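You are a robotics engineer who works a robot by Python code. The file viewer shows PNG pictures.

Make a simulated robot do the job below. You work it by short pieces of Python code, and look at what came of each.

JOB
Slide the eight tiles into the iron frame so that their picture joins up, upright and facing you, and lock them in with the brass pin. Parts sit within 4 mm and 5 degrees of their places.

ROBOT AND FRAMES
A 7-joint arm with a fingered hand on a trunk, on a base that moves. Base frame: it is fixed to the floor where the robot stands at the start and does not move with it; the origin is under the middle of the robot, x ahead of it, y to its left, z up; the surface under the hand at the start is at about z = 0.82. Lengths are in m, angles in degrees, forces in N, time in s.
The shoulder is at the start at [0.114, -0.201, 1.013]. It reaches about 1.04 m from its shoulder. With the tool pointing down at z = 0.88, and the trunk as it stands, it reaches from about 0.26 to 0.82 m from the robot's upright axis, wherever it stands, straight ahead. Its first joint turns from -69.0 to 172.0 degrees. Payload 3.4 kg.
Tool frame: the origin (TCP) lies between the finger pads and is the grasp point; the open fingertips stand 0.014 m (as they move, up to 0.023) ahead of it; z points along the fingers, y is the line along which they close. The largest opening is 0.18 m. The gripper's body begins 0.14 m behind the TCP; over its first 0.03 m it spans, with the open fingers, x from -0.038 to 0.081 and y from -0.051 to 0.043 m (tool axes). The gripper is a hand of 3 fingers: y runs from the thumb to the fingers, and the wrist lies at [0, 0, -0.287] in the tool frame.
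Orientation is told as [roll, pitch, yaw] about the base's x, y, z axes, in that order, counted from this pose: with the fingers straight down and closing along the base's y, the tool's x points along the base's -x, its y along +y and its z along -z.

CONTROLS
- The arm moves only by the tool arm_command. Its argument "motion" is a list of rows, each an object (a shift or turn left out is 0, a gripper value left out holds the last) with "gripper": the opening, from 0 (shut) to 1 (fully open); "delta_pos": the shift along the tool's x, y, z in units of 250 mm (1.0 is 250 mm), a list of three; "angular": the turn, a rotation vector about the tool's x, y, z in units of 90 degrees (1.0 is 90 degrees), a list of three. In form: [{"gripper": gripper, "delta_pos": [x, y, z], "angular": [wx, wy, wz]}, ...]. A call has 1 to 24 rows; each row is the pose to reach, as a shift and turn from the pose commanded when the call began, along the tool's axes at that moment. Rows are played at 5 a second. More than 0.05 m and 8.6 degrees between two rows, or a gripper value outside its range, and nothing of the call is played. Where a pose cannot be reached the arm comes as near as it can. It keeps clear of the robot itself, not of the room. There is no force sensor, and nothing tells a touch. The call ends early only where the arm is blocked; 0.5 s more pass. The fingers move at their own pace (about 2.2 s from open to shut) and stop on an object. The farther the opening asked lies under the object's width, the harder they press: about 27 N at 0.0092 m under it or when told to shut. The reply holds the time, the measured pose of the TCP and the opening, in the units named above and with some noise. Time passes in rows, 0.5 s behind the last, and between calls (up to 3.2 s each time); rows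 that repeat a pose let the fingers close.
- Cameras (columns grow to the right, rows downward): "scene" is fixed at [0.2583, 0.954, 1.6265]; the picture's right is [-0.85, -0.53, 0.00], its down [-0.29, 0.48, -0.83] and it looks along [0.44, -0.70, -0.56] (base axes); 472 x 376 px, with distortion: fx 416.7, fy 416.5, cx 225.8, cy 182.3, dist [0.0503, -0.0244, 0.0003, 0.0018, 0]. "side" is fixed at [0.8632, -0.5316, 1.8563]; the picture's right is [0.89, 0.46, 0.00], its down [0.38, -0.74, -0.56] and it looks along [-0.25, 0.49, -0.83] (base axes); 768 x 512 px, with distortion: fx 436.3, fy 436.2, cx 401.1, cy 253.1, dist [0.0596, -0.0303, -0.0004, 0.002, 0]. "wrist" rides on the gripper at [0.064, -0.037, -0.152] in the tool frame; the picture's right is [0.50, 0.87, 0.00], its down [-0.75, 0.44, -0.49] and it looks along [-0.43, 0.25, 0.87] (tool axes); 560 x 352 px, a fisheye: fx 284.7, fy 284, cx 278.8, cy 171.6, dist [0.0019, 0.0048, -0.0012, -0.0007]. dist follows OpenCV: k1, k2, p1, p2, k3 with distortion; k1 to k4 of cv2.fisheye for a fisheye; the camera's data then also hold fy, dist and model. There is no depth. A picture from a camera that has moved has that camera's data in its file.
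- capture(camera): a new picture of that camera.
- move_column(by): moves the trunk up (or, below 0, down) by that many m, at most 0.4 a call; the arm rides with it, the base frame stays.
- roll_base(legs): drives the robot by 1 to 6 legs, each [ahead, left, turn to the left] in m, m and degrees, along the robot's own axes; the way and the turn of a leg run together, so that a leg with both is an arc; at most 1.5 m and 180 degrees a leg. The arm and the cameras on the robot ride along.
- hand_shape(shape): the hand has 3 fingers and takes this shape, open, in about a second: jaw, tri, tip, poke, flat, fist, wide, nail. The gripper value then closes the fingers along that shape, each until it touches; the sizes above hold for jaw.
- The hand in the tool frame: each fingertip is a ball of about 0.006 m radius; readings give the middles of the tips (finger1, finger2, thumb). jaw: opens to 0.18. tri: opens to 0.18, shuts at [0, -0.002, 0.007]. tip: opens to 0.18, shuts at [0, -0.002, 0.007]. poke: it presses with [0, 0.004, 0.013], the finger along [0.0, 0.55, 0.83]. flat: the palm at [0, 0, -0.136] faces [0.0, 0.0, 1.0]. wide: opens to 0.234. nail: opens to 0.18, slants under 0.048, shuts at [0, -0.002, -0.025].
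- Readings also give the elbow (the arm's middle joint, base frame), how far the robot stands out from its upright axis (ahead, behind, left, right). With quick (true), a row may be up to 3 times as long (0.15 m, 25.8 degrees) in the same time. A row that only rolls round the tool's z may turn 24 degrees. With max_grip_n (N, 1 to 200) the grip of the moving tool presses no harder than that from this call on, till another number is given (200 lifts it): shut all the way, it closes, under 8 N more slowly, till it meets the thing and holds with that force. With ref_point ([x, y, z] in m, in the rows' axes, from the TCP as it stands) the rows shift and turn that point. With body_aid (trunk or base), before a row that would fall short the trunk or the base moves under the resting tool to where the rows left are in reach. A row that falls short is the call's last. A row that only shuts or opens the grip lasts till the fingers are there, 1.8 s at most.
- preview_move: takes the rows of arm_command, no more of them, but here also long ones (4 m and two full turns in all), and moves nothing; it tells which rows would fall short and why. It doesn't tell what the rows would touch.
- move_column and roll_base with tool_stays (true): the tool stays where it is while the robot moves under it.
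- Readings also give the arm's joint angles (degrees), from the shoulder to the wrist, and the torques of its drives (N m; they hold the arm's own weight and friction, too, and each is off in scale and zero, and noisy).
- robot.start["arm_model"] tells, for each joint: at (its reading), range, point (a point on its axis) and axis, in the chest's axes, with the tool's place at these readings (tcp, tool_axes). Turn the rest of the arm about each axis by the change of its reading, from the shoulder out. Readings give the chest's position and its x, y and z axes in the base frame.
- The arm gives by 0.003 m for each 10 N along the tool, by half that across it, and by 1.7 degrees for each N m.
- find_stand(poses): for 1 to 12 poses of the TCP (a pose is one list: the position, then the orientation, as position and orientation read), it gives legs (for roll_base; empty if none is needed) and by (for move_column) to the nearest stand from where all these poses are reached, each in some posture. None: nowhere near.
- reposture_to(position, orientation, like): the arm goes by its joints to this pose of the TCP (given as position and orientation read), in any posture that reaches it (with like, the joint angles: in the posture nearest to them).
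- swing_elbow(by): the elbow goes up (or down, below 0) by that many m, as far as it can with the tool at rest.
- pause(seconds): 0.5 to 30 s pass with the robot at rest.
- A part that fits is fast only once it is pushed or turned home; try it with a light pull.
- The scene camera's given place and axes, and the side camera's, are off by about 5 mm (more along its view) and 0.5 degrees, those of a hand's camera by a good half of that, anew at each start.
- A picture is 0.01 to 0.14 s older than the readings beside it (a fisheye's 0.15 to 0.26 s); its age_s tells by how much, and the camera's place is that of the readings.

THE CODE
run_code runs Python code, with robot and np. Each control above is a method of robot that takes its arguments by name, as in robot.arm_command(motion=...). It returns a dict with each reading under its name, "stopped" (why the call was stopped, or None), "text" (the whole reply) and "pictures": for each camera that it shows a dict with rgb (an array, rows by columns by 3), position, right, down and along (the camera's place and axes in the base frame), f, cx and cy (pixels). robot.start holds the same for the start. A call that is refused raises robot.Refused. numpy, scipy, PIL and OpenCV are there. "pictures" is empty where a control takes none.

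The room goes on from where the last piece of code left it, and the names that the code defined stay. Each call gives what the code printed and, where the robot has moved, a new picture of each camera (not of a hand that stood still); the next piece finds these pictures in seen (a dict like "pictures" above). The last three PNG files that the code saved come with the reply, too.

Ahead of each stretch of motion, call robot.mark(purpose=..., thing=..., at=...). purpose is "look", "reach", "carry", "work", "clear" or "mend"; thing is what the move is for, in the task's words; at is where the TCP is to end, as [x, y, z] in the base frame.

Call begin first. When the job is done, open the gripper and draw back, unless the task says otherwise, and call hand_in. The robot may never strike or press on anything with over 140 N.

Request:
begin()

```text
The code runs in /workdir/runs/start0.
t: 0.0
position: [0.3868, -0.2881, 1.1089]
orientation: [0.2, 0.1, 0.0]
finger_gap: 0.1799
shape: jaw
fingertips: [[0.0831, 0.0472, 0.0072], [-0.0833, 0.0477, 0.0073], [0.0001, -0.0956, 0.0074]]
joint angles: [33.5, 142.7, 10.1, 104.7, -32.8, 98.7, 106.9]
joint torques: [3.96, 11.26, 4.14, -5.66, 0.56, 0.1, 0.04]
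elbow: [0.0637, -0.4325, 1.3209]
trunk travel left (down, up): [-0.125, 0.417]
robot x, y, heading: [-0.003, 0.0002, -0.0]
stands out: [0.479, 0.256, 0.239, 0.517]
chest position: [0.0983, -0.004, 1.018]
chest axes: [[0.9473, 0.0015, -0.3202], [0.0, 1.0, 0.0046], [0.3202, -0.0044, 0.9473]]
at 0 s; pictures: scene, wrist, side
```

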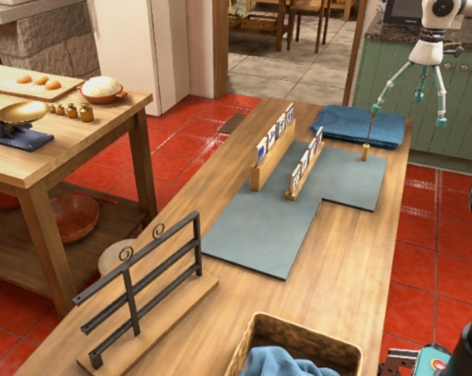

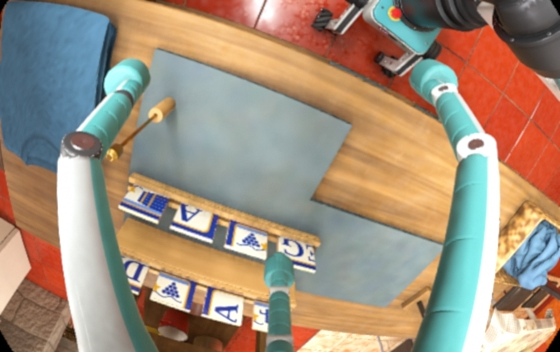

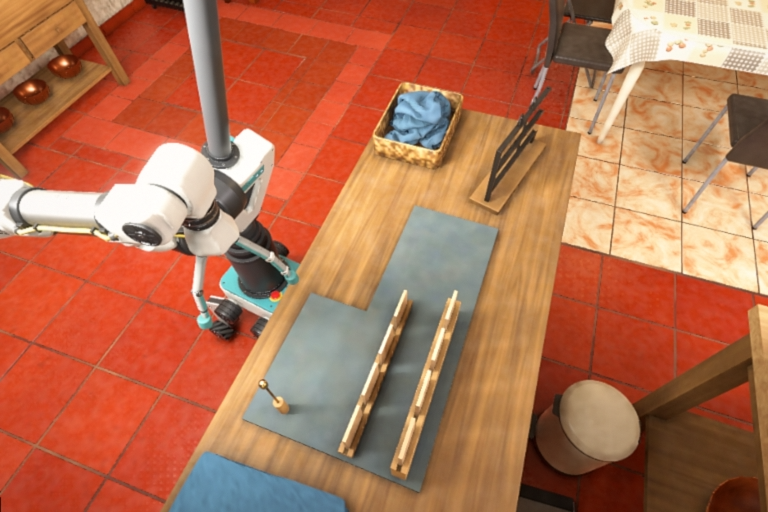

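```python
from PIL import Image
import cv2, os
print(os.getcwd())
print(robot.start.keys())
for k,v in robot.start.items():
    if k not in('pictures','text'): print(k,v)
P=robot.start['pictures']
for c in P:
    print(c,{k:v for k,v in P[c].items() if k!='rgb'})
def sv(im,name,box=None,s=3):
    im=im['rgb'] if isinstance(im,dict) else im
    I=Image.fromarray(im)
    if box: I=I.crop(box)
    I=I.resize((int(I.width*s),int(I.height*s)),Image.LANCZOS); I.save(name)
sv(P['scene'],'a.png',None,3)
sv(P['wrist'],'b.png',None,3)
sv(P['side'],'c.png',(200,50,620,512),3)
```

```text
/workdir/runs/start0
dict_keys(['stopped', 'text', 't', 'position', 'orientation', 'finger_gap', 'shape', 'fingertips', 'joint angles', 'joint torques', 'elbow', 'trunk travel left (down, up)', 'robot x, y, heading', 'stands out', 'chest position', 'chest axes', 'pictures', 'arm_model'])
stopped None
t 0.0
position [0.3868, -0.2881, 1.1089]
orientation [0.2, 0.1, 0.0]
finger_gap 0.1799
shape jaw
fingertips [[0.0831, 0.0472, 0.0072], [-0.0833, 0.0477, 0.0073], [0.0001, -0.0956, 0.0074]]
joint angles [33.5, 142.7, 10.1, 104.7, -32.8, 98.7, 106.9]
joint torques [3.96, 11.26, 4.14, -5.66, 0.56, 0.1, 0.04]
elbow [0.0637, -0.4325, 1.3209]
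trunk travel left (down, up) [-0.125, 0.417]
robot x, y, heading [-0.003, 0.0002, -0.0]
stands out [0.479, 0.256, 0.239, 0.517]
chest position [0.0983, -0.004, 1.018]
chest axes [[0.9473, 0.0015, -0.3202], [0.0, 1.0, 0.0046], [0.3202, -0.0044, 0.9473]]
arm_model {'at': [33.5, 142.66, 10.08, 104.67, -32.75, 98.66, 106.92], 'range': [[-66.0, 170.0], [-23.0, 147.0], [-147.0, 147.0], [2.0, 144.0], [-164.0, 164.0], [-115.0, 115.0], [-172.0, 172.0]], 'point': [[0.0165, -0.1214, 0.0004], [0.0164, -0.1963, 0.0007], [-0.0346, -0.2659, 0.0774], [-0.1292, -0.4238, 0.2767], [-0.0403, -0.4085, 0.353], [0.1463, -0.2753, 0.4538], [0.164, -0.2757, 0.4017]], 'axis': [[-0.0015, -1.0, 0.0044], [-0.8322, -0.0012, -0.5545], [-0.4418, -0.603, 0.6643], [-0.4756, 0.7852, 0.3964], [0.8477, 0.2889, 0.4449], [-0.273, 0.9567, -0.1011], [0.3221, -0.0081, -0.9467]], 'slides': [False, False, False, False, False, False, False], 'tcp': [0.2388, -0.2776, 0.1819], 'tool_axes': [[-0.9467, 0.0001, -0.3221], [0.0027, 1.0, -0.0077], [0.3221, -0.0081, -0.9467]]}
scene {'position': array([0.2583, 0.954 , 1.6265]), 'right': array([-0.8507, -0.5256,  0.    ]), 'down': array([-0.2944,  0.4765, -0.8284]), 'along': array([ 0.4354, -0.7047, -0.5601]), 'f': 416.7, 'cx': 225.8, 'cy': 182.3, 'fy': 416.5, 'dist': array([ 0.0503, -0.0244,  0.0003,  0.0018,  0.    ]), 'model': 'radial', 'age_s': 0.07}
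wrist {'position': array([ 0.3225, -0.3242,  1.2615]), 'right': array([-0.4996,  0.8663,  0.0024]), 'down': array([0.7545, 0.4338, 0.4925]), 'along': array([ 0.4255,  0.2479, -0.8704]), 'f': 284.7, 'cx': 278.8, 'cy': 171.6, 'fy': 284.0, 'dist': array([ 0.0019,  0.0048, -0.0012, -0.0007]), 'model': 'fisheye', 'age_s': 0.191}
side {'position': array([ 0.8632, -0.5316,  1.8563]), 'right': array([0.8892, 0.4575, 0.    ]), 'down': array([ 0.3805, -0.7396, -0.5552]), 'along': array([-0.254 ,  0.4937, -0.8317]), 'f': 436.3, 'cx': 401.1, 'cy': 253.1, 'fy': 436.2, 'dist': array([ 0.0596, -0.0303, -0.0004,  0.002 ,  0.    ]), 'model': 'radial', 'age_s': 0.09}
at 0 s; pictures: a.png, b.png, c.png
```

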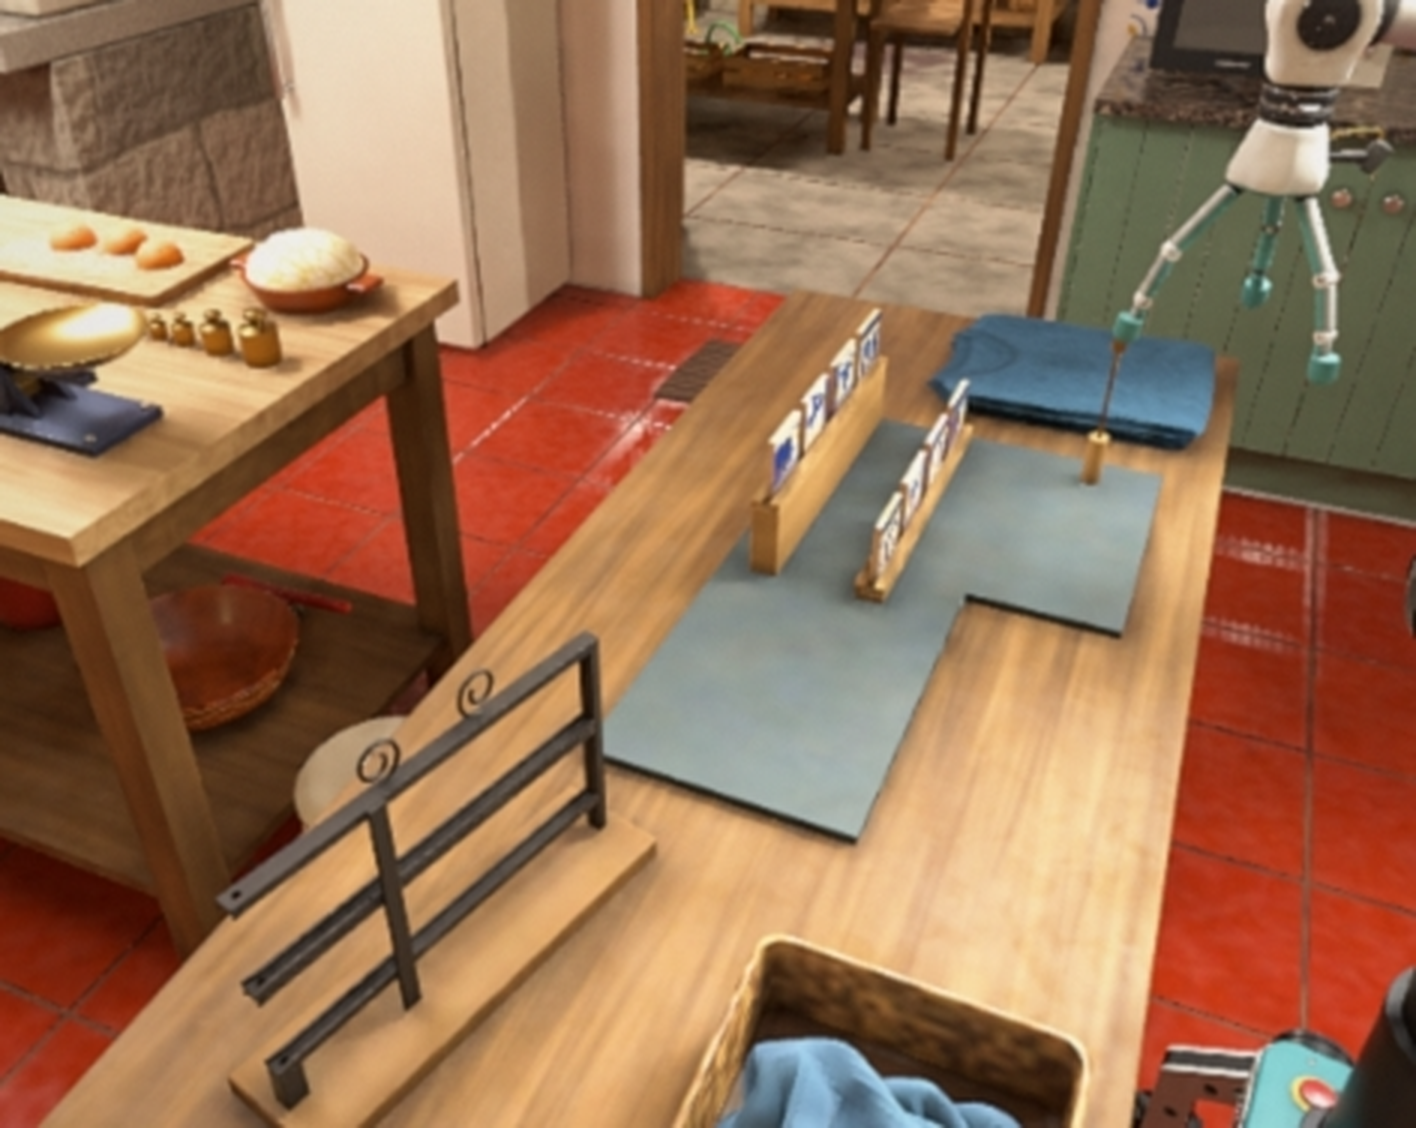

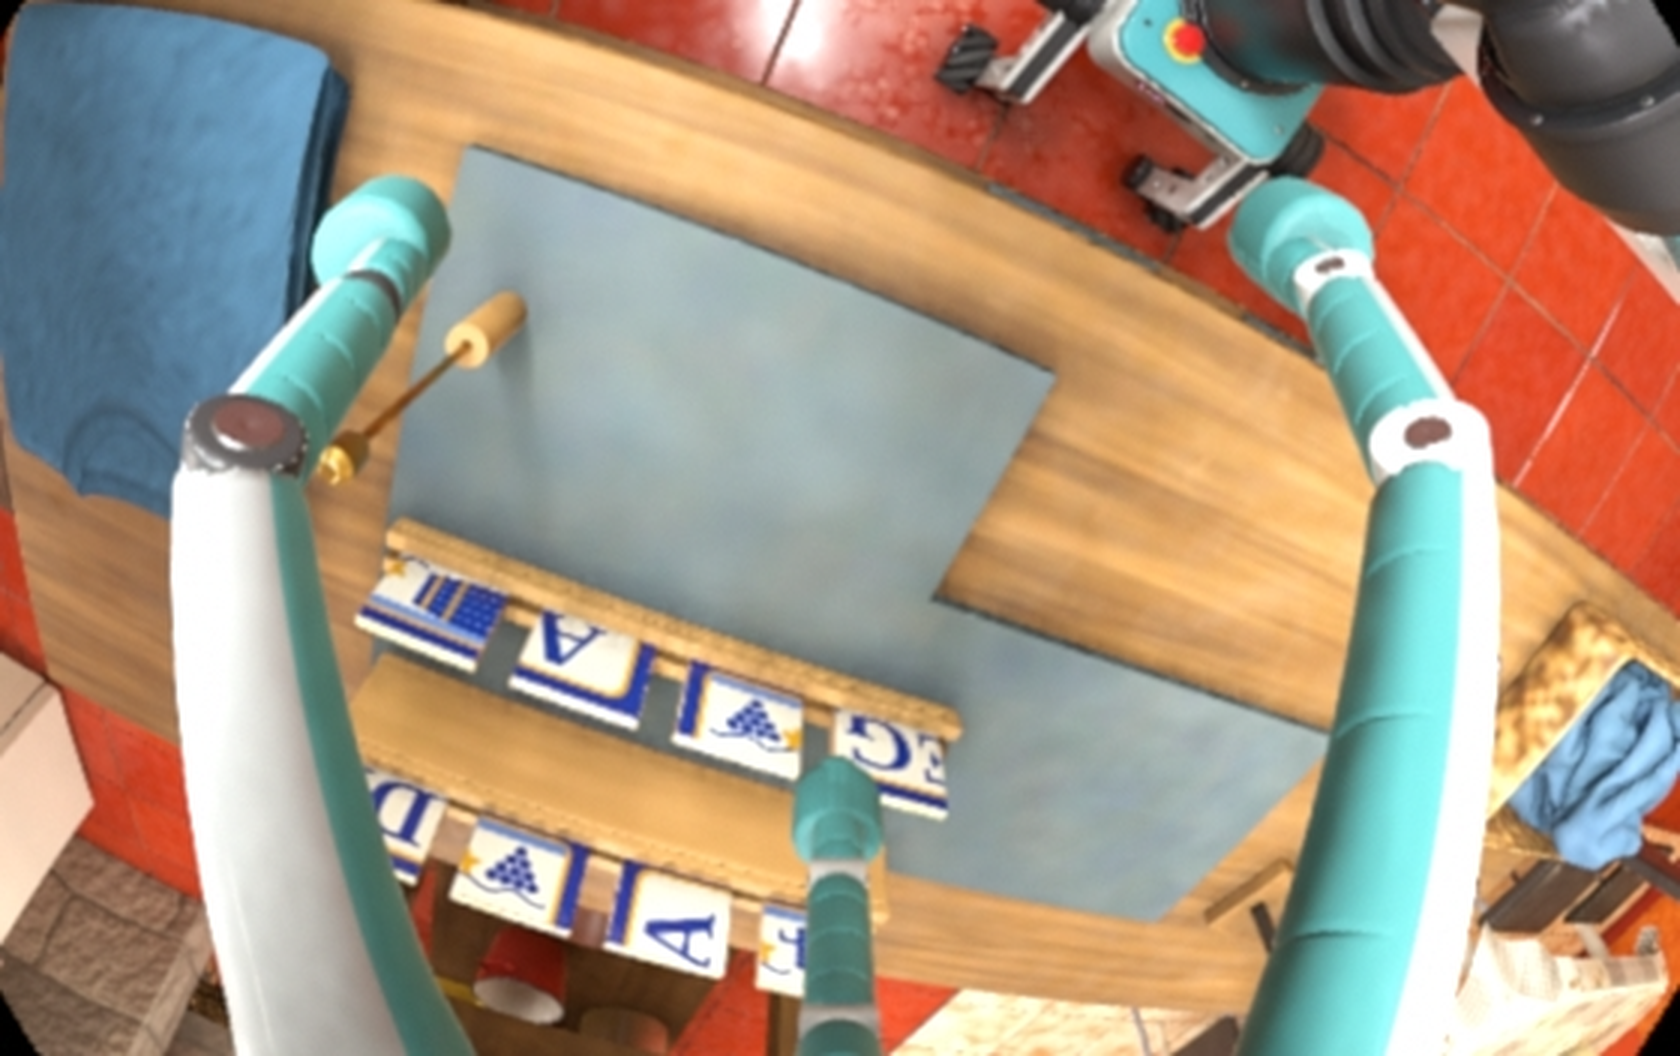

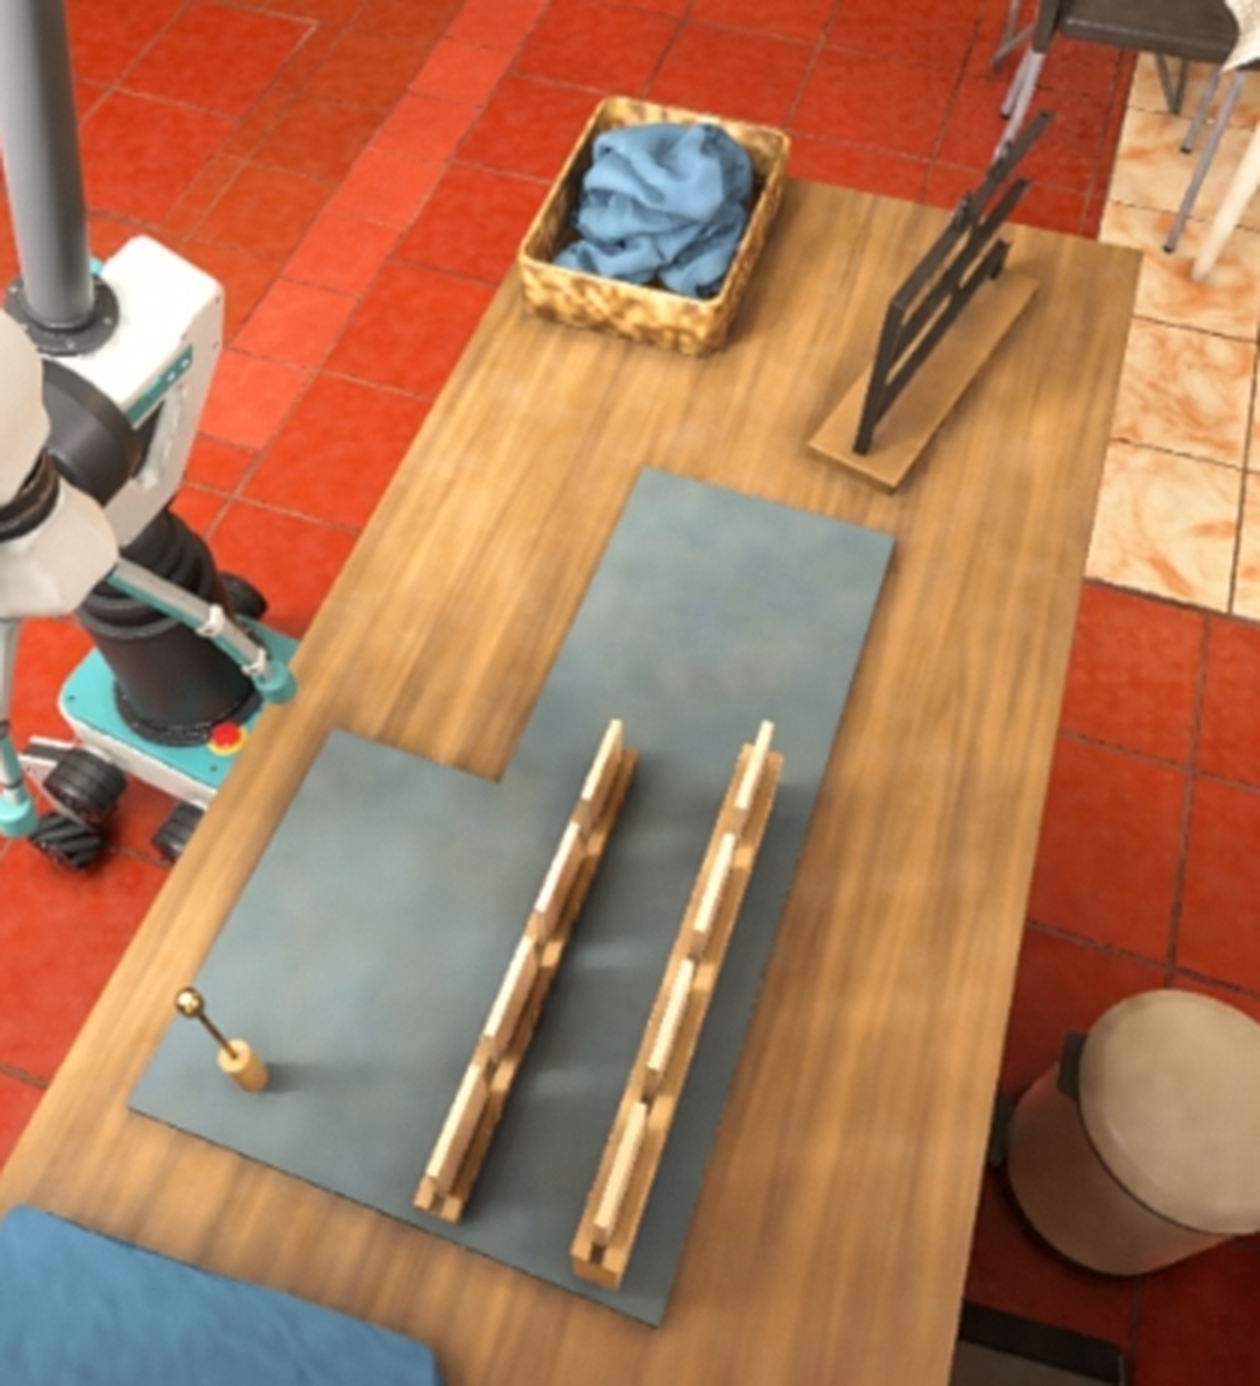

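```python
import time
def cap(c,n=1):
    ims=[]
    for i in range(n):
        r=robot.capture(camera=c)
        p=r['pictures'][c] if 'pictures' in r else r
        ims.append(p['rgb'].astype(np.float32))
    p=dict(p); p['rgb']=np.clip(np.mean(ims,0)+.5,0,255).astype(np.uint8); p['f32']=np.mean(ims,0)
    return p
t=time.time()
r=robot.capture(camera='scene'); print(r.keys(), time.time()-t)
print(r['text'])
S0=cap('scene',8); D0=cap('side',8); W0=cap('wrist',8)
print(time.time()-t)
sv(S0,'a.png',(60,195,240,376),7)
sv(D0,'b.png',(450,75,570,225),8)
I=Image.fromarray(W0['rgb']).crop((100,160,340,352)).rotate(180).resize((240*6,192*6),Image.LANCZOS); I.save('c.png')
```

```text
dict_keys(['stopped', 'text', 'taken', 'pictures']) 0.6904909610748291
taken
14.189117670059204
at 0 s; pictures: a.png, b.png, c.png
```

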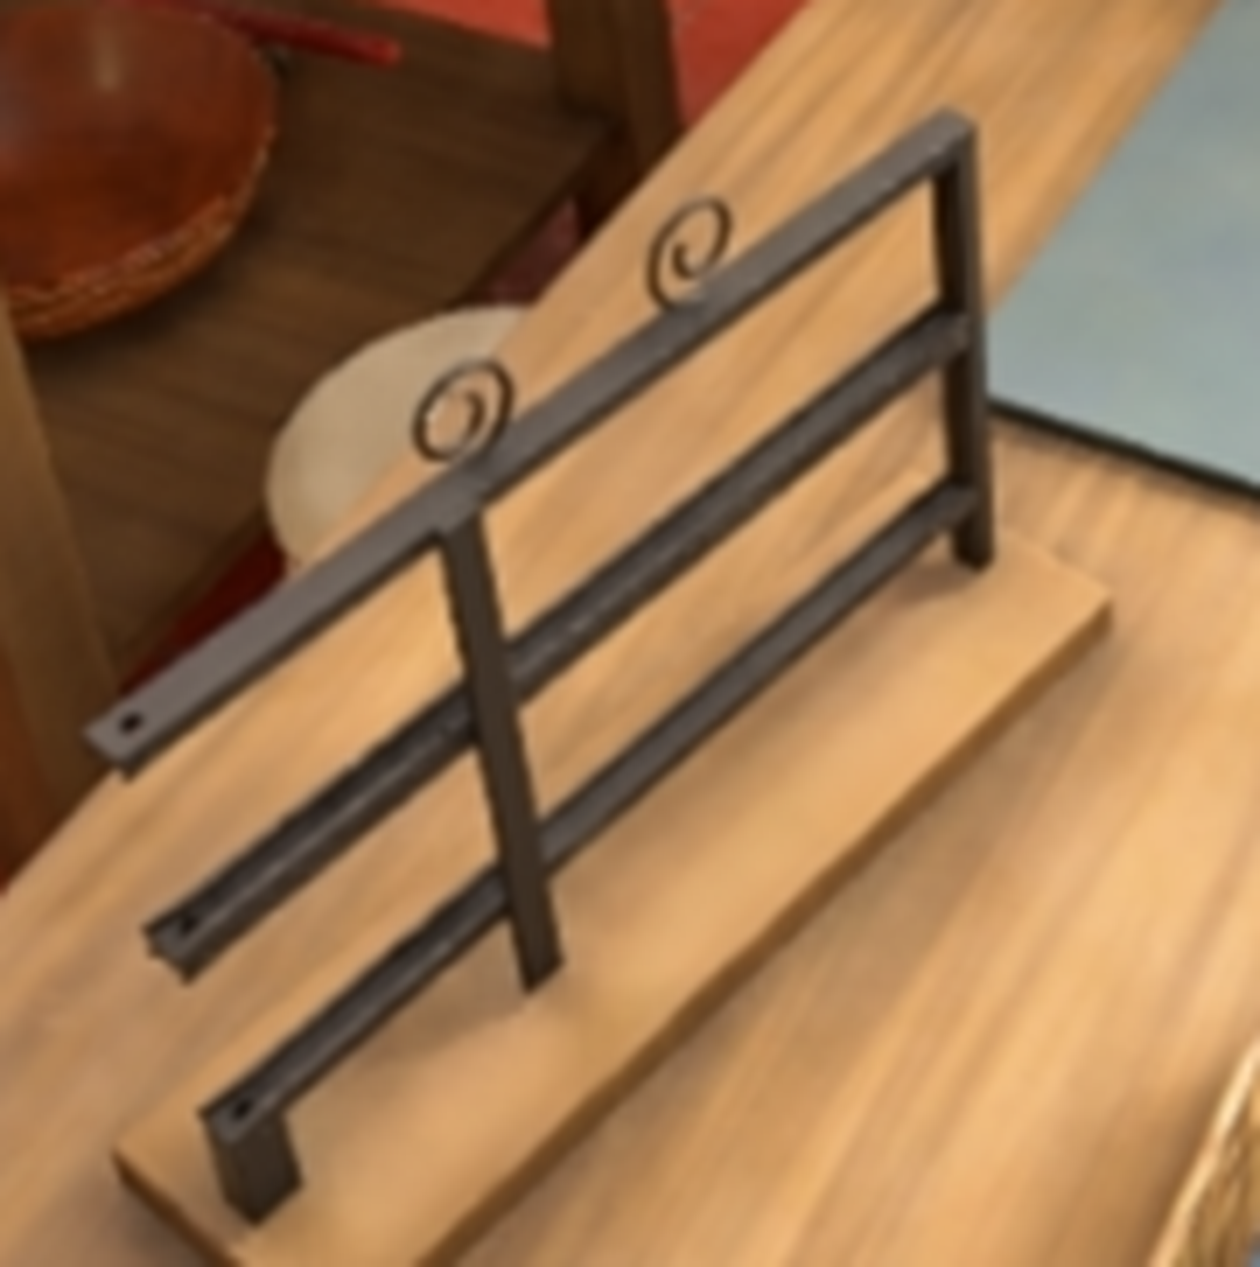

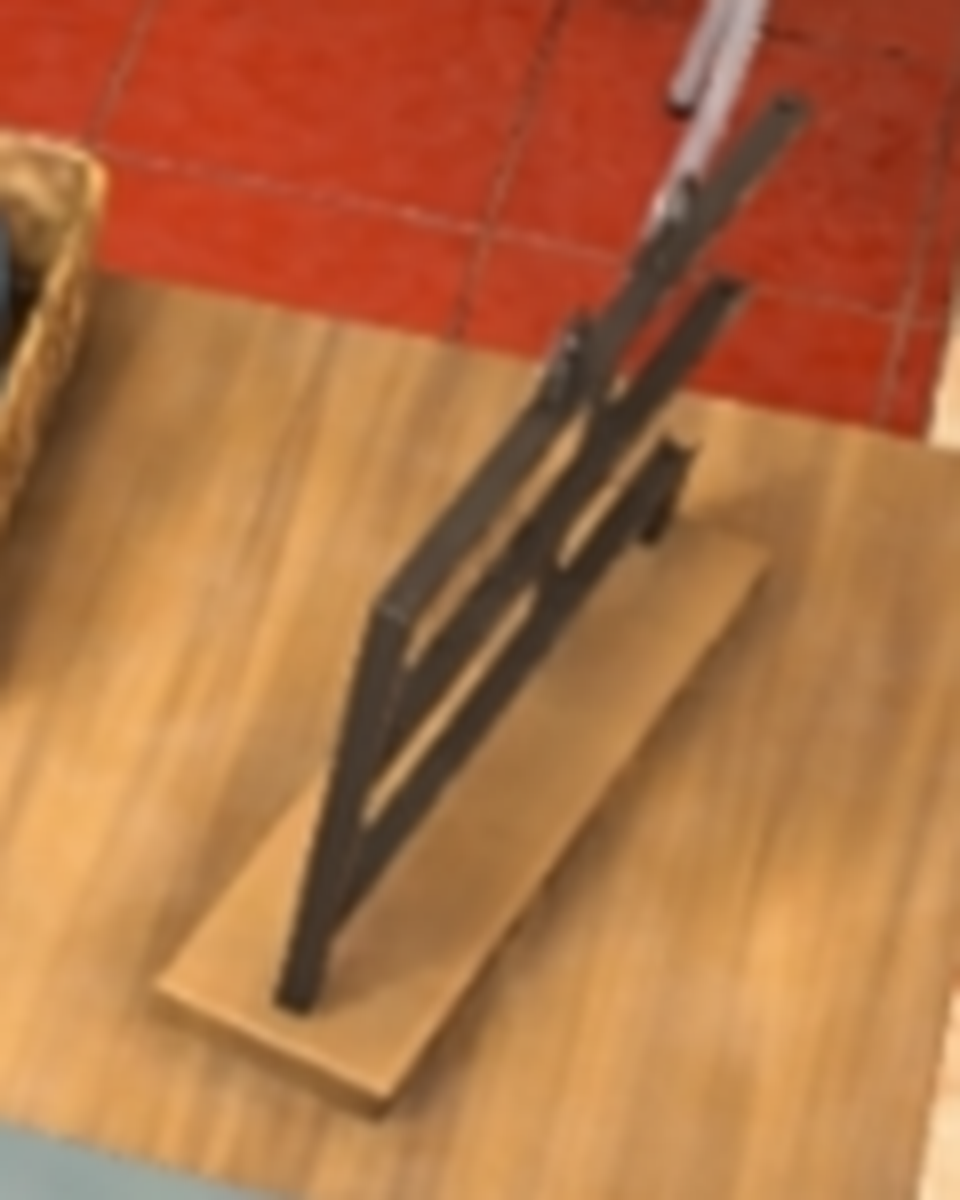

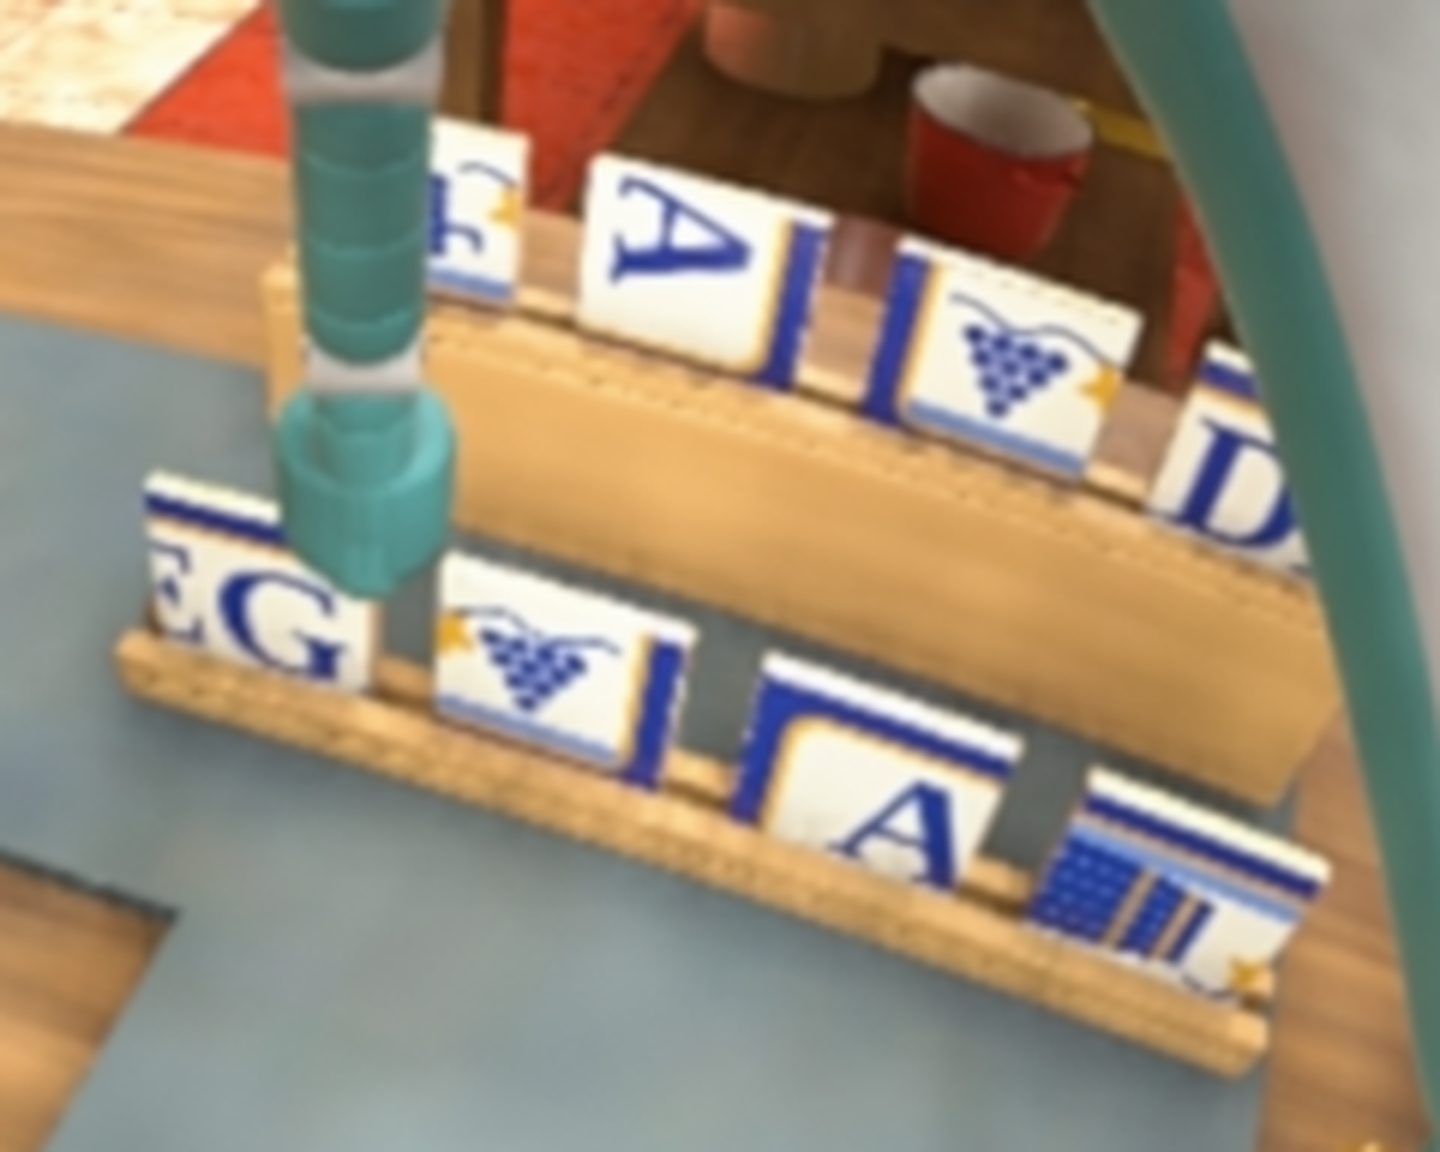

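```python
from scipy.spatial.transform import Rotation as Rot
from scipy.optimize import least_squares
np.set_printoptions(precision=4,suppress=True,linewidth=150)
def camR(p): return np.array([p['right'],p['down'],p['along']],float)
def proj(p,X):
    X=np.atleast_2d(np.array(X,float)); c=(X-p['position'])@camR(p).T
    d=p['dist']
    if p['model']=='fisheye':
        r=np.hypot(c[:,0],c[:,1])+1e-12; th=np.arctan2(r,c[:,2])
        td=th*(1+d[0]*th**2+d[1]*th**4+d[2]*th**6+d[3]*th**8)
        x=c[:,0]/r*td; y=c[:,1]/r*td
    else:
        a=c[:,0]/c[:,2]; b=c[:,1]/c[:,2]; r2=a*a+b*b
        k=1+d[0]*r2+d[1]*r2**2+d[4]*r2**3
        x=a*k+2*d[2]*a*b+d[3]*(r2+2*a*a); y=b*k+d[2]*(r2+2*b*b)+2*d[3]*a*b
    return np.stack([x*p['f']+p['cx'],y*p['fy']+p['cy']],1)
def ray(p,uv):
    uv=np.atleast_2d(np.array(uv,float)); d=p['dist']
    x=(uv[:,0]-p['cx'])/p['f']; y=(uv[:,1]-p['cy'])/p['fy']
    if p['model']=='fisheye':
        td=np.hypot(x,y)+1e-12; th=td.copy()
        for i in range(20): th=td/(1+d[0]*th**2+d[1]*th**4+d[2]*th**6+d[3]*th**8)
        c=np.stack([x/td*np.sin(th),y/td*np.sin(th),np.cos(th)],1)
    else:
        a,b=x.copy(),y.copy()
        for i in range(20):
            r2=a*a+b*b; k=1+d[0]*r2+d[1]*r2**2+d[4]*r2**3
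            a=(x-2*d[2]*a*b-d[3]*(r2+2*a*a))/k; b=(y-d[2]*(r2+2*b*b)-2*d[3]*a*b)/k
        c=np.stack([a,b,np.ones_like(a)],1); c/=np.linalg.norm(c,axis=1)[:,None]
    return c@camR(p)
def onz(p,uv,z):
    r=ray(p,uv); t=(z-p['position'][2])/r[:,2]; return p['position']+r*t[:,None]
def onplane(p,uv,o,n):
    r=ray(p,uv); n=np.array(n,float); t=((np.array(o)-p['position'])@n)/(r@n); return p['position']+r*t[:,None]
def tri(*obs):
    A=np.zeros((3,3)); b=np.zeros(3)
    for p,uv in obs:
        r=ray(p,uv)[0]; M=np.eye(3)-np.outer(r,r); A+=M; b+=M@p['position']
    X=np.linalg.solve(A,b)
    return X,[float(np.round(np.linalg.norm(proj(p,X)[0]-uv),2)) for p,uv in obs]
def z2p(x,y,box,s): return np.array([box[0]+(x+.5)/s-.5,box[1]+(y+.5)/s-.5])
s=lambda x,y:z2p(x,y,(60,195),7)
d=lambda x,y:z2p(x,y,(450,75),8)
print('tophole',tri((S0,s(131,722)),(D0,d(787,107))))
print('midhole',tri((S0,s(187,922)),(D0,d(724,291))))
print('topclosed',tri((S0,s(955,118)),(D0,d(392,612))))
print('board near',tri((S0,s(1110,597)),(D0,d(160,988))))
print('board far open',tri((S0,s(115,1152)),(D0,d(770,548))))
print('post foot',tri((S0,s(995,558)),(D0,d(277,1003))))
print('brace foot',onz(S0,[s(530,992),s(565,968)],0.83), 'leg',onz(S0,[s(255,1225),s(302,1188),s(978,572)],0.83))
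s3=lambda x,y:z2p(x,y,(0,0),3); d3=lambda x,y:z2p(x,y,(200,50),3)
print('mat',tri((S0,s3(855,836)),(D0,d3(645,467)),(W0,s3(1330,735))))
print('mat',tri((S0,s3(967,596)),(D0,d3(500,780)),(W0,s3(933,598))))
print('mat',tri((S0,s3(1120,631)),(D0,d3(332,731)),(W0,s3(1055,375))))
print('mat',tri((S0,s3(1161,477)),(D0,d3(130,1105)),(W0,s3(470,147))))
print('pin',tri((D0,d3(189,1002)),(W0,s3(338,465))))
print('pin holder',tri((S0,s3(1099,438)),(D0,d3(234,1056)),(W0,s3(468,346))))
sv(S0,'a.png',(240,90,400,210),8)
sv(D0,'b.png',(320,275,480,490),6)
```

```text
tophole (array([0.7346, 0.667 , 1.0467]), [2.37, 1.56])
midhole (array([0.7349, 0.666 , 0.9669]), [2.87, 1.87])
topclosed (array([0.6999, 0.3572, 1.0453]), [2.37, 2.13])
board near (array([0.6509, 0.3461, 0.8435]), [1.93, 1.61])
board far open (array([0.7826, 0.6795, 0.8457]), [2.01, 1.34])
post foot (array([0.6936, 0.3557, 0.8478]), [1.9, 1.63])
brace foot [[0.7294 0.5701 0.83  ]
 [0.7259 0.5578 0.83  ]] leg [[0.7448 0.67   0.83  ]
 [0.7417 0.6547 0.83  ]
 [0.7098 0.3522 0.83  ]]
mat (array([0.5134, 0.247 , 0.834 ]), [2.85, 1.75, 1.69])
mat (array([ 0.5558, -0.1228,  0.8365]), [2.33, 1.4, 2.17])
mat (array([ 0.4011, -0.1474,  0.838 ]), [3.0, 1.77, 3.22])
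mat (array([ 0.4433, -0.4768,  0.8372]), [2.69, 1.7, 4.94])
pin (array([ 0.5104, -0.4207,  1.0196]), [1.05, 1.66])
pin holder (array([ 0.5139, -0.4204,  0.8976]), [2.51, 2.11, 4.26])
at 0 s; pictures: a.png, b.png
```

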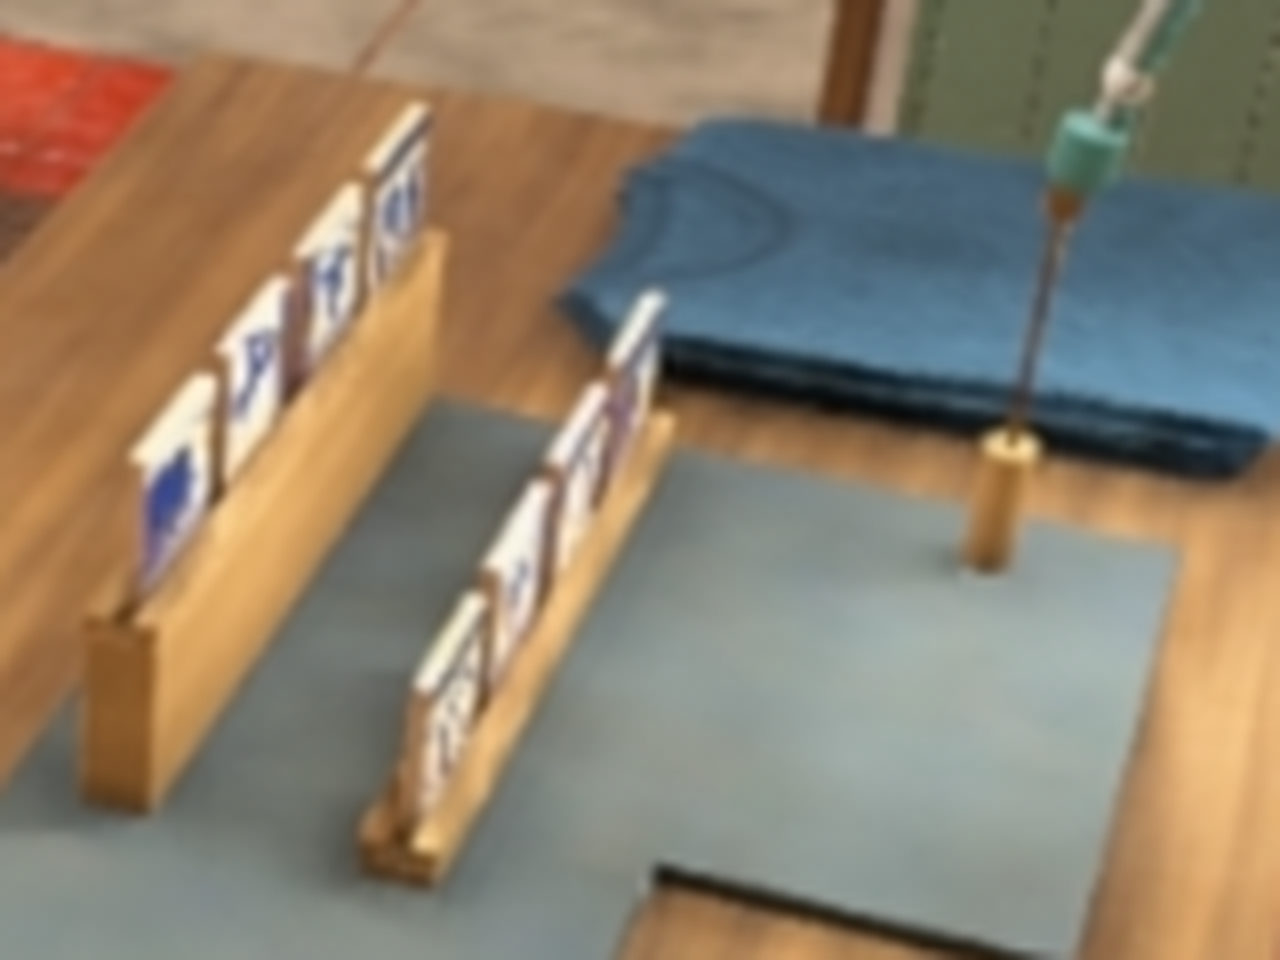

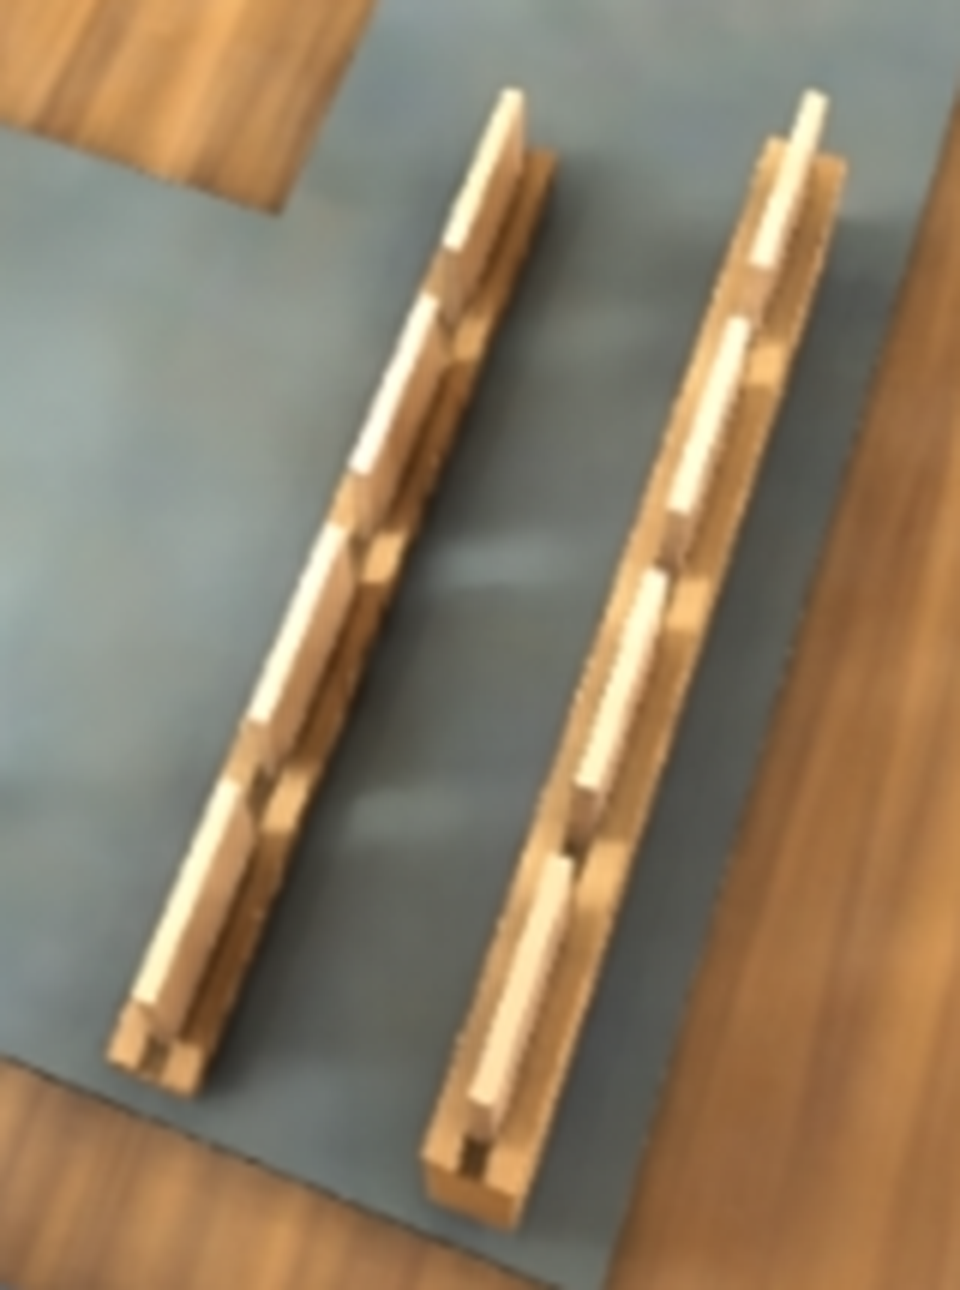

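```python
def Rtool(o): return Rot.from_euler('xyz',o,degrees=True).as_matrix()@np.diag([-1.,1,-1])
st=robot.start
R0=Rtool(st['orientation']); p0=np.array(st['position'])
tips=p0+np.array(st['fingertips'])@R0.T
print(tips)
for c in (S0,D0,W0): print(proj(c,tips))
def ov(p,box,sc,pts=None,lines=None,name=None,gamma=1.0,col=(255,0,255)):
    im=p['rgb']
    if gamma!=1: im=(255*(im/255.)**gamma).astype(np.uint8)
    I=Image.fromarray(im).crop(box); I=I.resize((I.width*sc,I.height*sc),Image.BICUBIC); A=np.array(I)
    f=lambda uv:((uv-np.array(box[:2])+.5)*sc-.5)
    if pts is not None:
        for q in f(proj(p,pts)): cv2.circle(A,(int(round(q[0])),int(round(q[1]))),3,col,-1)
    if lines is not None:
        for L in lines:
            c_=col
            if len(L)==3: c_=L[2]
            a,b=np.array(L[0],float),np.array(L[1],float)
            q=f(proj(p,a+(b-a)*np.linspace(0,1,12)[:,None]))
            cv2.polylines(A,[np.round(q*16).astype(np.int32)],False,c_,1,cv2.LINE_AA,4)
    if name: Image.fromarray(A).save(name)
    return A
ov(S0,(355,0,472,140),9,tips,name='a.png')
ov(D0,(150,170,320,345),7,tips,name='b.png')
ov(W0,(40,30,520,352),3,tips,name='c.png')
```

```text
[[ 0.3037 -0.2409  1.102 ]
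 [ 0.4701 -0.2404  1.1016]
 [ 0.3867 -0.3837  1.1012]]
[[441.4881 128.1691]
 [379.1212 115.0396]
 [419.7779 104.0457]]
[[225.8014 248.6777]
 [292.5393 280.2108]
 [210.553  321.9015]]
[[414.1361  77.5028]
 [276.9396 256.9063]
 [139.9364  78.6708]]
at 0 s; pictures: a.png, b.png, c.png
```

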